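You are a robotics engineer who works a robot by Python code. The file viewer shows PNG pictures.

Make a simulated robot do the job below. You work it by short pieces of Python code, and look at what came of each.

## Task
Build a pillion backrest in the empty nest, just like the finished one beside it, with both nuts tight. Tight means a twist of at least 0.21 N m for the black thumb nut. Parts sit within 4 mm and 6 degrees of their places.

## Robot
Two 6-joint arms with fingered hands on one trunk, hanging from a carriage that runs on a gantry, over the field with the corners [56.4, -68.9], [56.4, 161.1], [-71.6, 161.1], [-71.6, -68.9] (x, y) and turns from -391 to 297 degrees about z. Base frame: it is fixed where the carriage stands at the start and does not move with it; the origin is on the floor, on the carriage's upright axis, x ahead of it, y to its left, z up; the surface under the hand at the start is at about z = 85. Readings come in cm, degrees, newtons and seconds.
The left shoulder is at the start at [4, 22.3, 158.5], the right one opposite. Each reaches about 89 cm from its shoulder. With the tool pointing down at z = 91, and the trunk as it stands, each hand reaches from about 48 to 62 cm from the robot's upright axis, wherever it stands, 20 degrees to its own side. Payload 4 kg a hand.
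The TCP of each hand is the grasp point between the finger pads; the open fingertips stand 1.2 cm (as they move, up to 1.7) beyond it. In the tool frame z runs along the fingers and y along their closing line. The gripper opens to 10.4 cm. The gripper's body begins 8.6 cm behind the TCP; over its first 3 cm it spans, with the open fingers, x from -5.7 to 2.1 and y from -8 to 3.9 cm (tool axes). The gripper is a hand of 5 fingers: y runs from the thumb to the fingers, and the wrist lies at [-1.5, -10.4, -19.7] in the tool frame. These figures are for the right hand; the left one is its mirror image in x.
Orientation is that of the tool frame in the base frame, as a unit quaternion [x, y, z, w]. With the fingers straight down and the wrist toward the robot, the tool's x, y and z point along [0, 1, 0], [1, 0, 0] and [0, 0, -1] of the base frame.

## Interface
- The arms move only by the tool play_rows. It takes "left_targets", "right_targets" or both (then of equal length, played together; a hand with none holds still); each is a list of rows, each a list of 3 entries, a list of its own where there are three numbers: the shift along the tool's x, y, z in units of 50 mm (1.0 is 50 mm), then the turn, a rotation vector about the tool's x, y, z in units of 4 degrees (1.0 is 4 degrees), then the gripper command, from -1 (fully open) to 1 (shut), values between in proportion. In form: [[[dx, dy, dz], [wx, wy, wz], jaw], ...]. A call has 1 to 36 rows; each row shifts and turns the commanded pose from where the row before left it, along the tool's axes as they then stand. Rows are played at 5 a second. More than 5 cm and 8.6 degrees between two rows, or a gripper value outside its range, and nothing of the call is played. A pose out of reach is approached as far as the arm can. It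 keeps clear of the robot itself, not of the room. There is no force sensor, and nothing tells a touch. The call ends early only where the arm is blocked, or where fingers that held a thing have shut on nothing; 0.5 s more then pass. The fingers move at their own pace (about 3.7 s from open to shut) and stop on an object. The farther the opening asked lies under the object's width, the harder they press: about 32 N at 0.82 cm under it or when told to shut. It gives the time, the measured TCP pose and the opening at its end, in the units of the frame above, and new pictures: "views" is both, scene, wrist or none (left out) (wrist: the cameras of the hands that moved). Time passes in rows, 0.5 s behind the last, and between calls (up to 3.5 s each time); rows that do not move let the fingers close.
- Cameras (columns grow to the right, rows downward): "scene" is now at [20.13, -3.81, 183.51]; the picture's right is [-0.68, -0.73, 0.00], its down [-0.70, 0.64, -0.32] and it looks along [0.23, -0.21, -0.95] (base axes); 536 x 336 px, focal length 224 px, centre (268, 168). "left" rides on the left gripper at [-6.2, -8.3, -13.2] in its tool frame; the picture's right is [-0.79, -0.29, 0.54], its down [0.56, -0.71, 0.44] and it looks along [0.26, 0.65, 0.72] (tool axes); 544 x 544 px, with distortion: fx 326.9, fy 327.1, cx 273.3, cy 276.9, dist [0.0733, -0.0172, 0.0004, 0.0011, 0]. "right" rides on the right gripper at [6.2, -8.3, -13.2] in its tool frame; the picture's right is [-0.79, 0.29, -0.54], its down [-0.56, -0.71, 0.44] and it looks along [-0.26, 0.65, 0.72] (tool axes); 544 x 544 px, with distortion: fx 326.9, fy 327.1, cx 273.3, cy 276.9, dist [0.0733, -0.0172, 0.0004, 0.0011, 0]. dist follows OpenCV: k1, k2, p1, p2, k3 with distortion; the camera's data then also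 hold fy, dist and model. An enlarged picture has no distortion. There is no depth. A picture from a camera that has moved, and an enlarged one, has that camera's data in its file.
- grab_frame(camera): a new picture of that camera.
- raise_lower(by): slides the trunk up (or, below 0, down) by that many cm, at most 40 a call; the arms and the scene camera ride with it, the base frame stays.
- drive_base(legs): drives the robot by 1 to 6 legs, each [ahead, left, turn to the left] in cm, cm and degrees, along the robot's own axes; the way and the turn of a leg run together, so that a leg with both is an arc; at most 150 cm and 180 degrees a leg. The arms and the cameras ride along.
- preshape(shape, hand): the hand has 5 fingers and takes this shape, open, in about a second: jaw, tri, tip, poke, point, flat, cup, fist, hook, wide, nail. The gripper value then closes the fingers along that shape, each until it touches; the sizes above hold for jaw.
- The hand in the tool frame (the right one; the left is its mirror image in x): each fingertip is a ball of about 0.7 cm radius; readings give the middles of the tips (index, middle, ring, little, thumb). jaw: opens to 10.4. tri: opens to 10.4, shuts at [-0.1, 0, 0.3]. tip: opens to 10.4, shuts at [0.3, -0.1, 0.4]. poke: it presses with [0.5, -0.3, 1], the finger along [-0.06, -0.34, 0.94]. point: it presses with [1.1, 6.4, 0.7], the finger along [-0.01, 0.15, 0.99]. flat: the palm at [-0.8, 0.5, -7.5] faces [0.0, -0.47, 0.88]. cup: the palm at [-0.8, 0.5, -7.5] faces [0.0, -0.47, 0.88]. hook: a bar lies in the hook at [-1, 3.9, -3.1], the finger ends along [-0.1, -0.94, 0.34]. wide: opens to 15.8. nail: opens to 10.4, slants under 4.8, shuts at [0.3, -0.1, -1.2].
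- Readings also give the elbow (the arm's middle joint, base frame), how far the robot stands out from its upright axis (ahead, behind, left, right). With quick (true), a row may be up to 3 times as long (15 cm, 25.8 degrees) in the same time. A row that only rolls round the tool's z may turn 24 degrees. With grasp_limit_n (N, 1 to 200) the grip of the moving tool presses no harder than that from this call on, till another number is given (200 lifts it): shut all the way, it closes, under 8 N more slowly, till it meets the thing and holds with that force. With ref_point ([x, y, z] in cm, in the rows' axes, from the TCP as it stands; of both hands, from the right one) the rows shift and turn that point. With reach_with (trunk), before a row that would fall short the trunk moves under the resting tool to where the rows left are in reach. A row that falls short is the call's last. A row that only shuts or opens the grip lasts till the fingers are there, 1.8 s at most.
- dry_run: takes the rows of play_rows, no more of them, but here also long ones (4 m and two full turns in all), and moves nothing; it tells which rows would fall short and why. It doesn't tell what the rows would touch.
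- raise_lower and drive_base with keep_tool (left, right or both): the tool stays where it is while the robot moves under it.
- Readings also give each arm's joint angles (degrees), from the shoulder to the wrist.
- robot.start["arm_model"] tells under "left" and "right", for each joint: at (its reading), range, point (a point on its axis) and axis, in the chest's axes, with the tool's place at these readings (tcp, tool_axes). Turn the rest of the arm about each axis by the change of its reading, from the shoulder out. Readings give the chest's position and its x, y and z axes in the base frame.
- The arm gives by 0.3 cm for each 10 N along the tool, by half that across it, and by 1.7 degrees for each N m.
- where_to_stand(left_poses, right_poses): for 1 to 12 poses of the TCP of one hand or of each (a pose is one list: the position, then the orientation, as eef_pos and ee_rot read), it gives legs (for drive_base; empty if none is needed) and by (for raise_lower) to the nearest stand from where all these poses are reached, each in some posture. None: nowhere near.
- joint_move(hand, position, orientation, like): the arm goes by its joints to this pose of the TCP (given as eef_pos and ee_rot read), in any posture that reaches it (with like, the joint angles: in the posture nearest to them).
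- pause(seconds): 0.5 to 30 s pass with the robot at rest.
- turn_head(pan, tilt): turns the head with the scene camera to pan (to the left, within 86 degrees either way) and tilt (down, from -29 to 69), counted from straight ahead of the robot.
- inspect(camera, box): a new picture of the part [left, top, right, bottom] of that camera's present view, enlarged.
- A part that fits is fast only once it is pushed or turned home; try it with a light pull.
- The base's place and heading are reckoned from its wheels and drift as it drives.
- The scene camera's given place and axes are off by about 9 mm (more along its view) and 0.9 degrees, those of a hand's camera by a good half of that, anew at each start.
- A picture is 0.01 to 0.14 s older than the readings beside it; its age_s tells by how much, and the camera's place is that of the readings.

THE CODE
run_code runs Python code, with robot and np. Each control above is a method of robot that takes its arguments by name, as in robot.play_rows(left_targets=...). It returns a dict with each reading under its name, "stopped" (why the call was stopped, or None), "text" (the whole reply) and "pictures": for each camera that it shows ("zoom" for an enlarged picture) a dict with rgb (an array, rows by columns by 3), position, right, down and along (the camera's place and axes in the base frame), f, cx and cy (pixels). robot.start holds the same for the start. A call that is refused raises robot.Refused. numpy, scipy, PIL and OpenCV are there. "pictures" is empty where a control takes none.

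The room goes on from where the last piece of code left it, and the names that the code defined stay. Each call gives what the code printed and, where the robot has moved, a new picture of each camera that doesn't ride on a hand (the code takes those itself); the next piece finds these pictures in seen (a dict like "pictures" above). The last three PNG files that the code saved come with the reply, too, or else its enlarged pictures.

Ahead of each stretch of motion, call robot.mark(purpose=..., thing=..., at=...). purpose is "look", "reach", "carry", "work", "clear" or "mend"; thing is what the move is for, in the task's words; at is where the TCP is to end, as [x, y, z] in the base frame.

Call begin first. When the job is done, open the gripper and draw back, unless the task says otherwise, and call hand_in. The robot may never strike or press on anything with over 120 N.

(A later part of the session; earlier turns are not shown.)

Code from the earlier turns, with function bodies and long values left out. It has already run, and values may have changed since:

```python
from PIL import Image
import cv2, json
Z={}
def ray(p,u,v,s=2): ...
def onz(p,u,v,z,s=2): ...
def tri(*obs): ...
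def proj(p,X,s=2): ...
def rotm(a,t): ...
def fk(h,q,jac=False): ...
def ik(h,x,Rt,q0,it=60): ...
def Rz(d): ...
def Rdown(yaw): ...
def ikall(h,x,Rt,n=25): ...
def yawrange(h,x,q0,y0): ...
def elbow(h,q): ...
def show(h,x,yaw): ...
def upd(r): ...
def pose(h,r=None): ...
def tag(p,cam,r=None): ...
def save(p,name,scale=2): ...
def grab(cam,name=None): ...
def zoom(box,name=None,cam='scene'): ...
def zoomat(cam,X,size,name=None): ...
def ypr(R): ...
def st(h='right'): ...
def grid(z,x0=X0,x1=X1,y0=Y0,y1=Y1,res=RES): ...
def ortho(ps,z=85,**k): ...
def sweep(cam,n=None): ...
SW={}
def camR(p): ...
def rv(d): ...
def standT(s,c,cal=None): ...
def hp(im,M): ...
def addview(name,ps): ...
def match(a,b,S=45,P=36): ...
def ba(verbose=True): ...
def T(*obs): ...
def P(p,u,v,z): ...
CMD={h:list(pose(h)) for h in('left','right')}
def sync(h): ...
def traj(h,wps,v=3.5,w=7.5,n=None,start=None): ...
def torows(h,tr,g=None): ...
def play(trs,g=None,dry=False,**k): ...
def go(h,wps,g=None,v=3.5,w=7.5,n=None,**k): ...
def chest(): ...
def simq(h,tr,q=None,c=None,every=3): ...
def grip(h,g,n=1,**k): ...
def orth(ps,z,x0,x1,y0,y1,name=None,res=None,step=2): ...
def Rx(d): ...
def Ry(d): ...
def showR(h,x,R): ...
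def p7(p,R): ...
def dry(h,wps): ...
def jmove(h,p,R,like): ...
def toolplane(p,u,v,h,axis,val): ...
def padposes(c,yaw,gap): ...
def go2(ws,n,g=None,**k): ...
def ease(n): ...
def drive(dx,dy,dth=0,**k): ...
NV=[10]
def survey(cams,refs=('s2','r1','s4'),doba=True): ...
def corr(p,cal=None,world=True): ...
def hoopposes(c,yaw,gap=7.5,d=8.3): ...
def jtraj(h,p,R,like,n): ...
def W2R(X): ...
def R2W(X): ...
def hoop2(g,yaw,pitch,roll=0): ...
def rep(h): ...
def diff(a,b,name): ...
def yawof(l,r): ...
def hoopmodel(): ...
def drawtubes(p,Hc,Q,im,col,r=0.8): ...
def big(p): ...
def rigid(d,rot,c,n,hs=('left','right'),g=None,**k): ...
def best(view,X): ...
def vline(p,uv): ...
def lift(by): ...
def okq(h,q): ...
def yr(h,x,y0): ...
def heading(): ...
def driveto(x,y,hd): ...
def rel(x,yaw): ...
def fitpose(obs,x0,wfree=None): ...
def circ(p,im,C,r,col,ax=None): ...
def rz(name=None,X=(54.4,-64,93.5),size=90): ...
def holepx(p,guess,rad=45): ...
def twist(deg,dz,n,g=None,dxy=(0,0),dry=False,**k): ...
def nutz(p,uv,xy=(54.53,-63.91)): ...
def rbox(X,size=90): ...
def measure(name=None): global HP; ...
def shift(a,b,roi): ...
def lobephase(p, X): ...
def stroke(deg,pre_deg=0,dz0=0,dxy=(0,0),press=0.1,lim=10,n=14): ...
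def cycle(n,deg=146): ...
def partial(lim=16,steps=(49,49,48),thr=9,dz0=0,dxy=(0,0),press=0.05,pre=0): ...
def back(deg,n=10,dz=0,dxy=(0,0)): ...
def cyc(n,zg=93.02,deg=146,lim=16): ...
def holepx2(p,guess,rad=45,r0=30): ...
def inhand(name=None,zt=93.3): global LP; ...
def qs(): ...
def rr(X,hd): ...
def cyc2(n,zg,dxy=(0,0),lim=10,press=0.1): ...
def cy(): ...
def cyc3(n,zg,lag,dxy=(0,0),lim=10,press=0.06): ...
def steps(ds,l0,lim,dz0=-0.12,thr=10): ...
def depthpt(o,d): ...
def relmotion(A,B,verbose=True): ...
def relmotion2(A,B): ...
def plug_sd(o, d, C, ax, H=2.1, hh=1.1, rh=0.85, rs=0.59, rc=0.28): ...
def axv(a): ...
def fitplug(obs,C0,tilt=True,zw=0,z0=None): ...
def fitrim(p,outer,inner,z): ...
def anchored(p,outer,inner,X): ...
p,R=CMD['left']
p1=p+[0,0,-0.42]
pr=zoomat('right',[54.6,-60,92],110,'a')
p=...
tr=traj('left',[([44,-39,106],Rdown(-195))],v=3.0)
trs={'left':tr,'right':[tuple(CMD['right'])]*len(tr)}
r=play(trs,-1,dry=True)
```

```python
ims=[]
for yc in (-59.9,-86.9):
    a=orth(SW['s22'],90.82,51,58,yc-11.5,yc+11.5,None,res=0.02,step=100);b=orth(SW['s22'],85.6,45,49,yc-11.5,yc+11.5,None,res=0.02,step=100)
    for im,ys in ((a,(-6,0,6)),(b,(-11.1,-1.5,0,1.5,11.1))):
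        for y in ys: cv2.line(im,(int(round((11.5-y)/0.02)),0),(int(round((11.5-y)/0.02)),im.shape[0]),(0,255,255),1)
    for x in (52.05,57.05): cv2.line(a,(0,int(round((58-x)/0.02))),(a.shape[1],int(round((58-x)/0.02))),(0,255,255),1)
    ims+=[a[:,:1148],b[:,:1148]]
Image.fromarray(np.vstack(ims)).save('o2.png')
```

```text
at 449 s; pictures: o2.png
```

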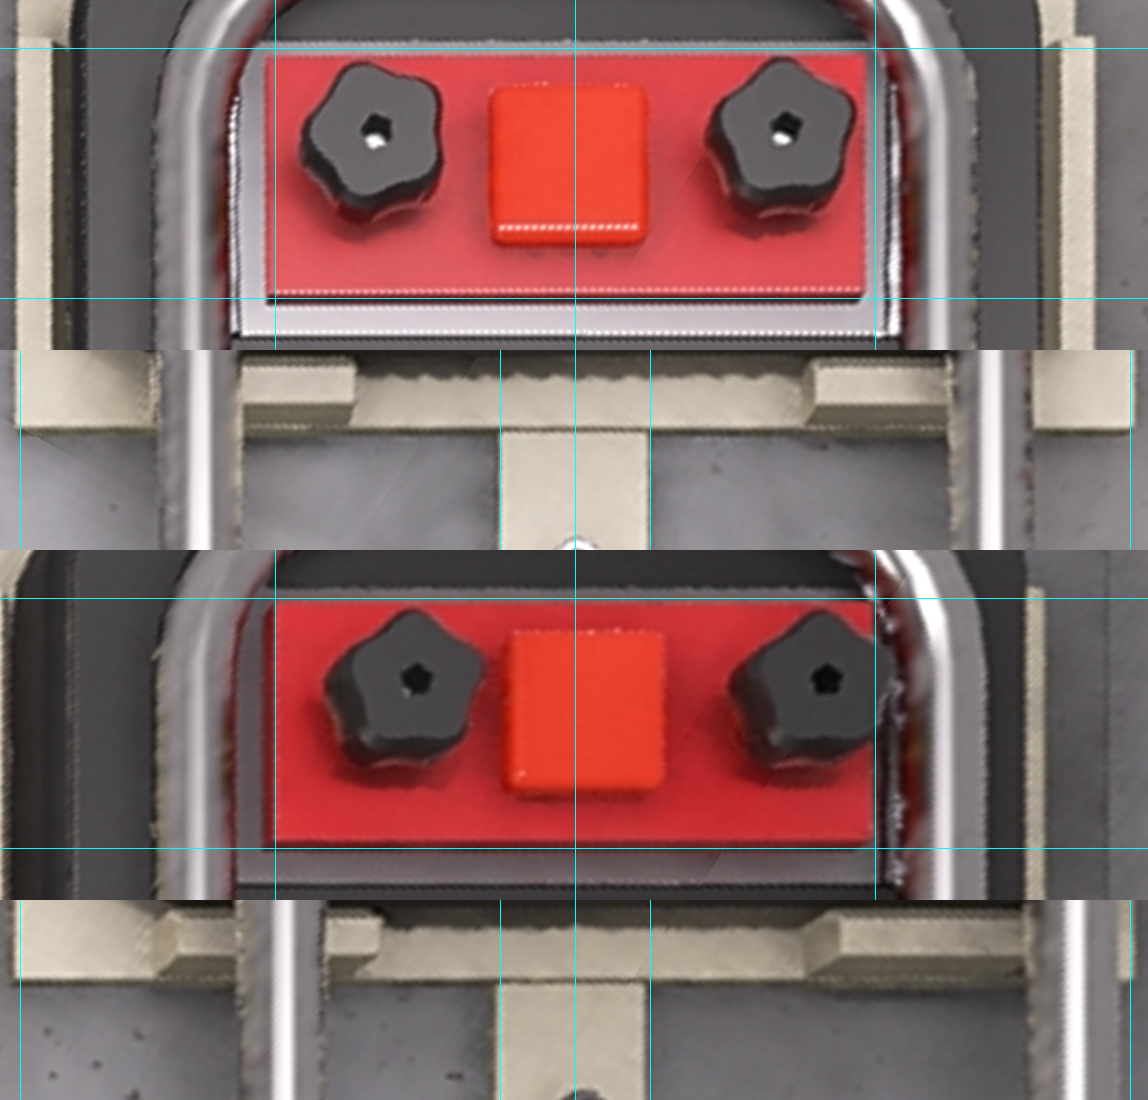

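Request:
hand_in()

```text
Handed in.
```

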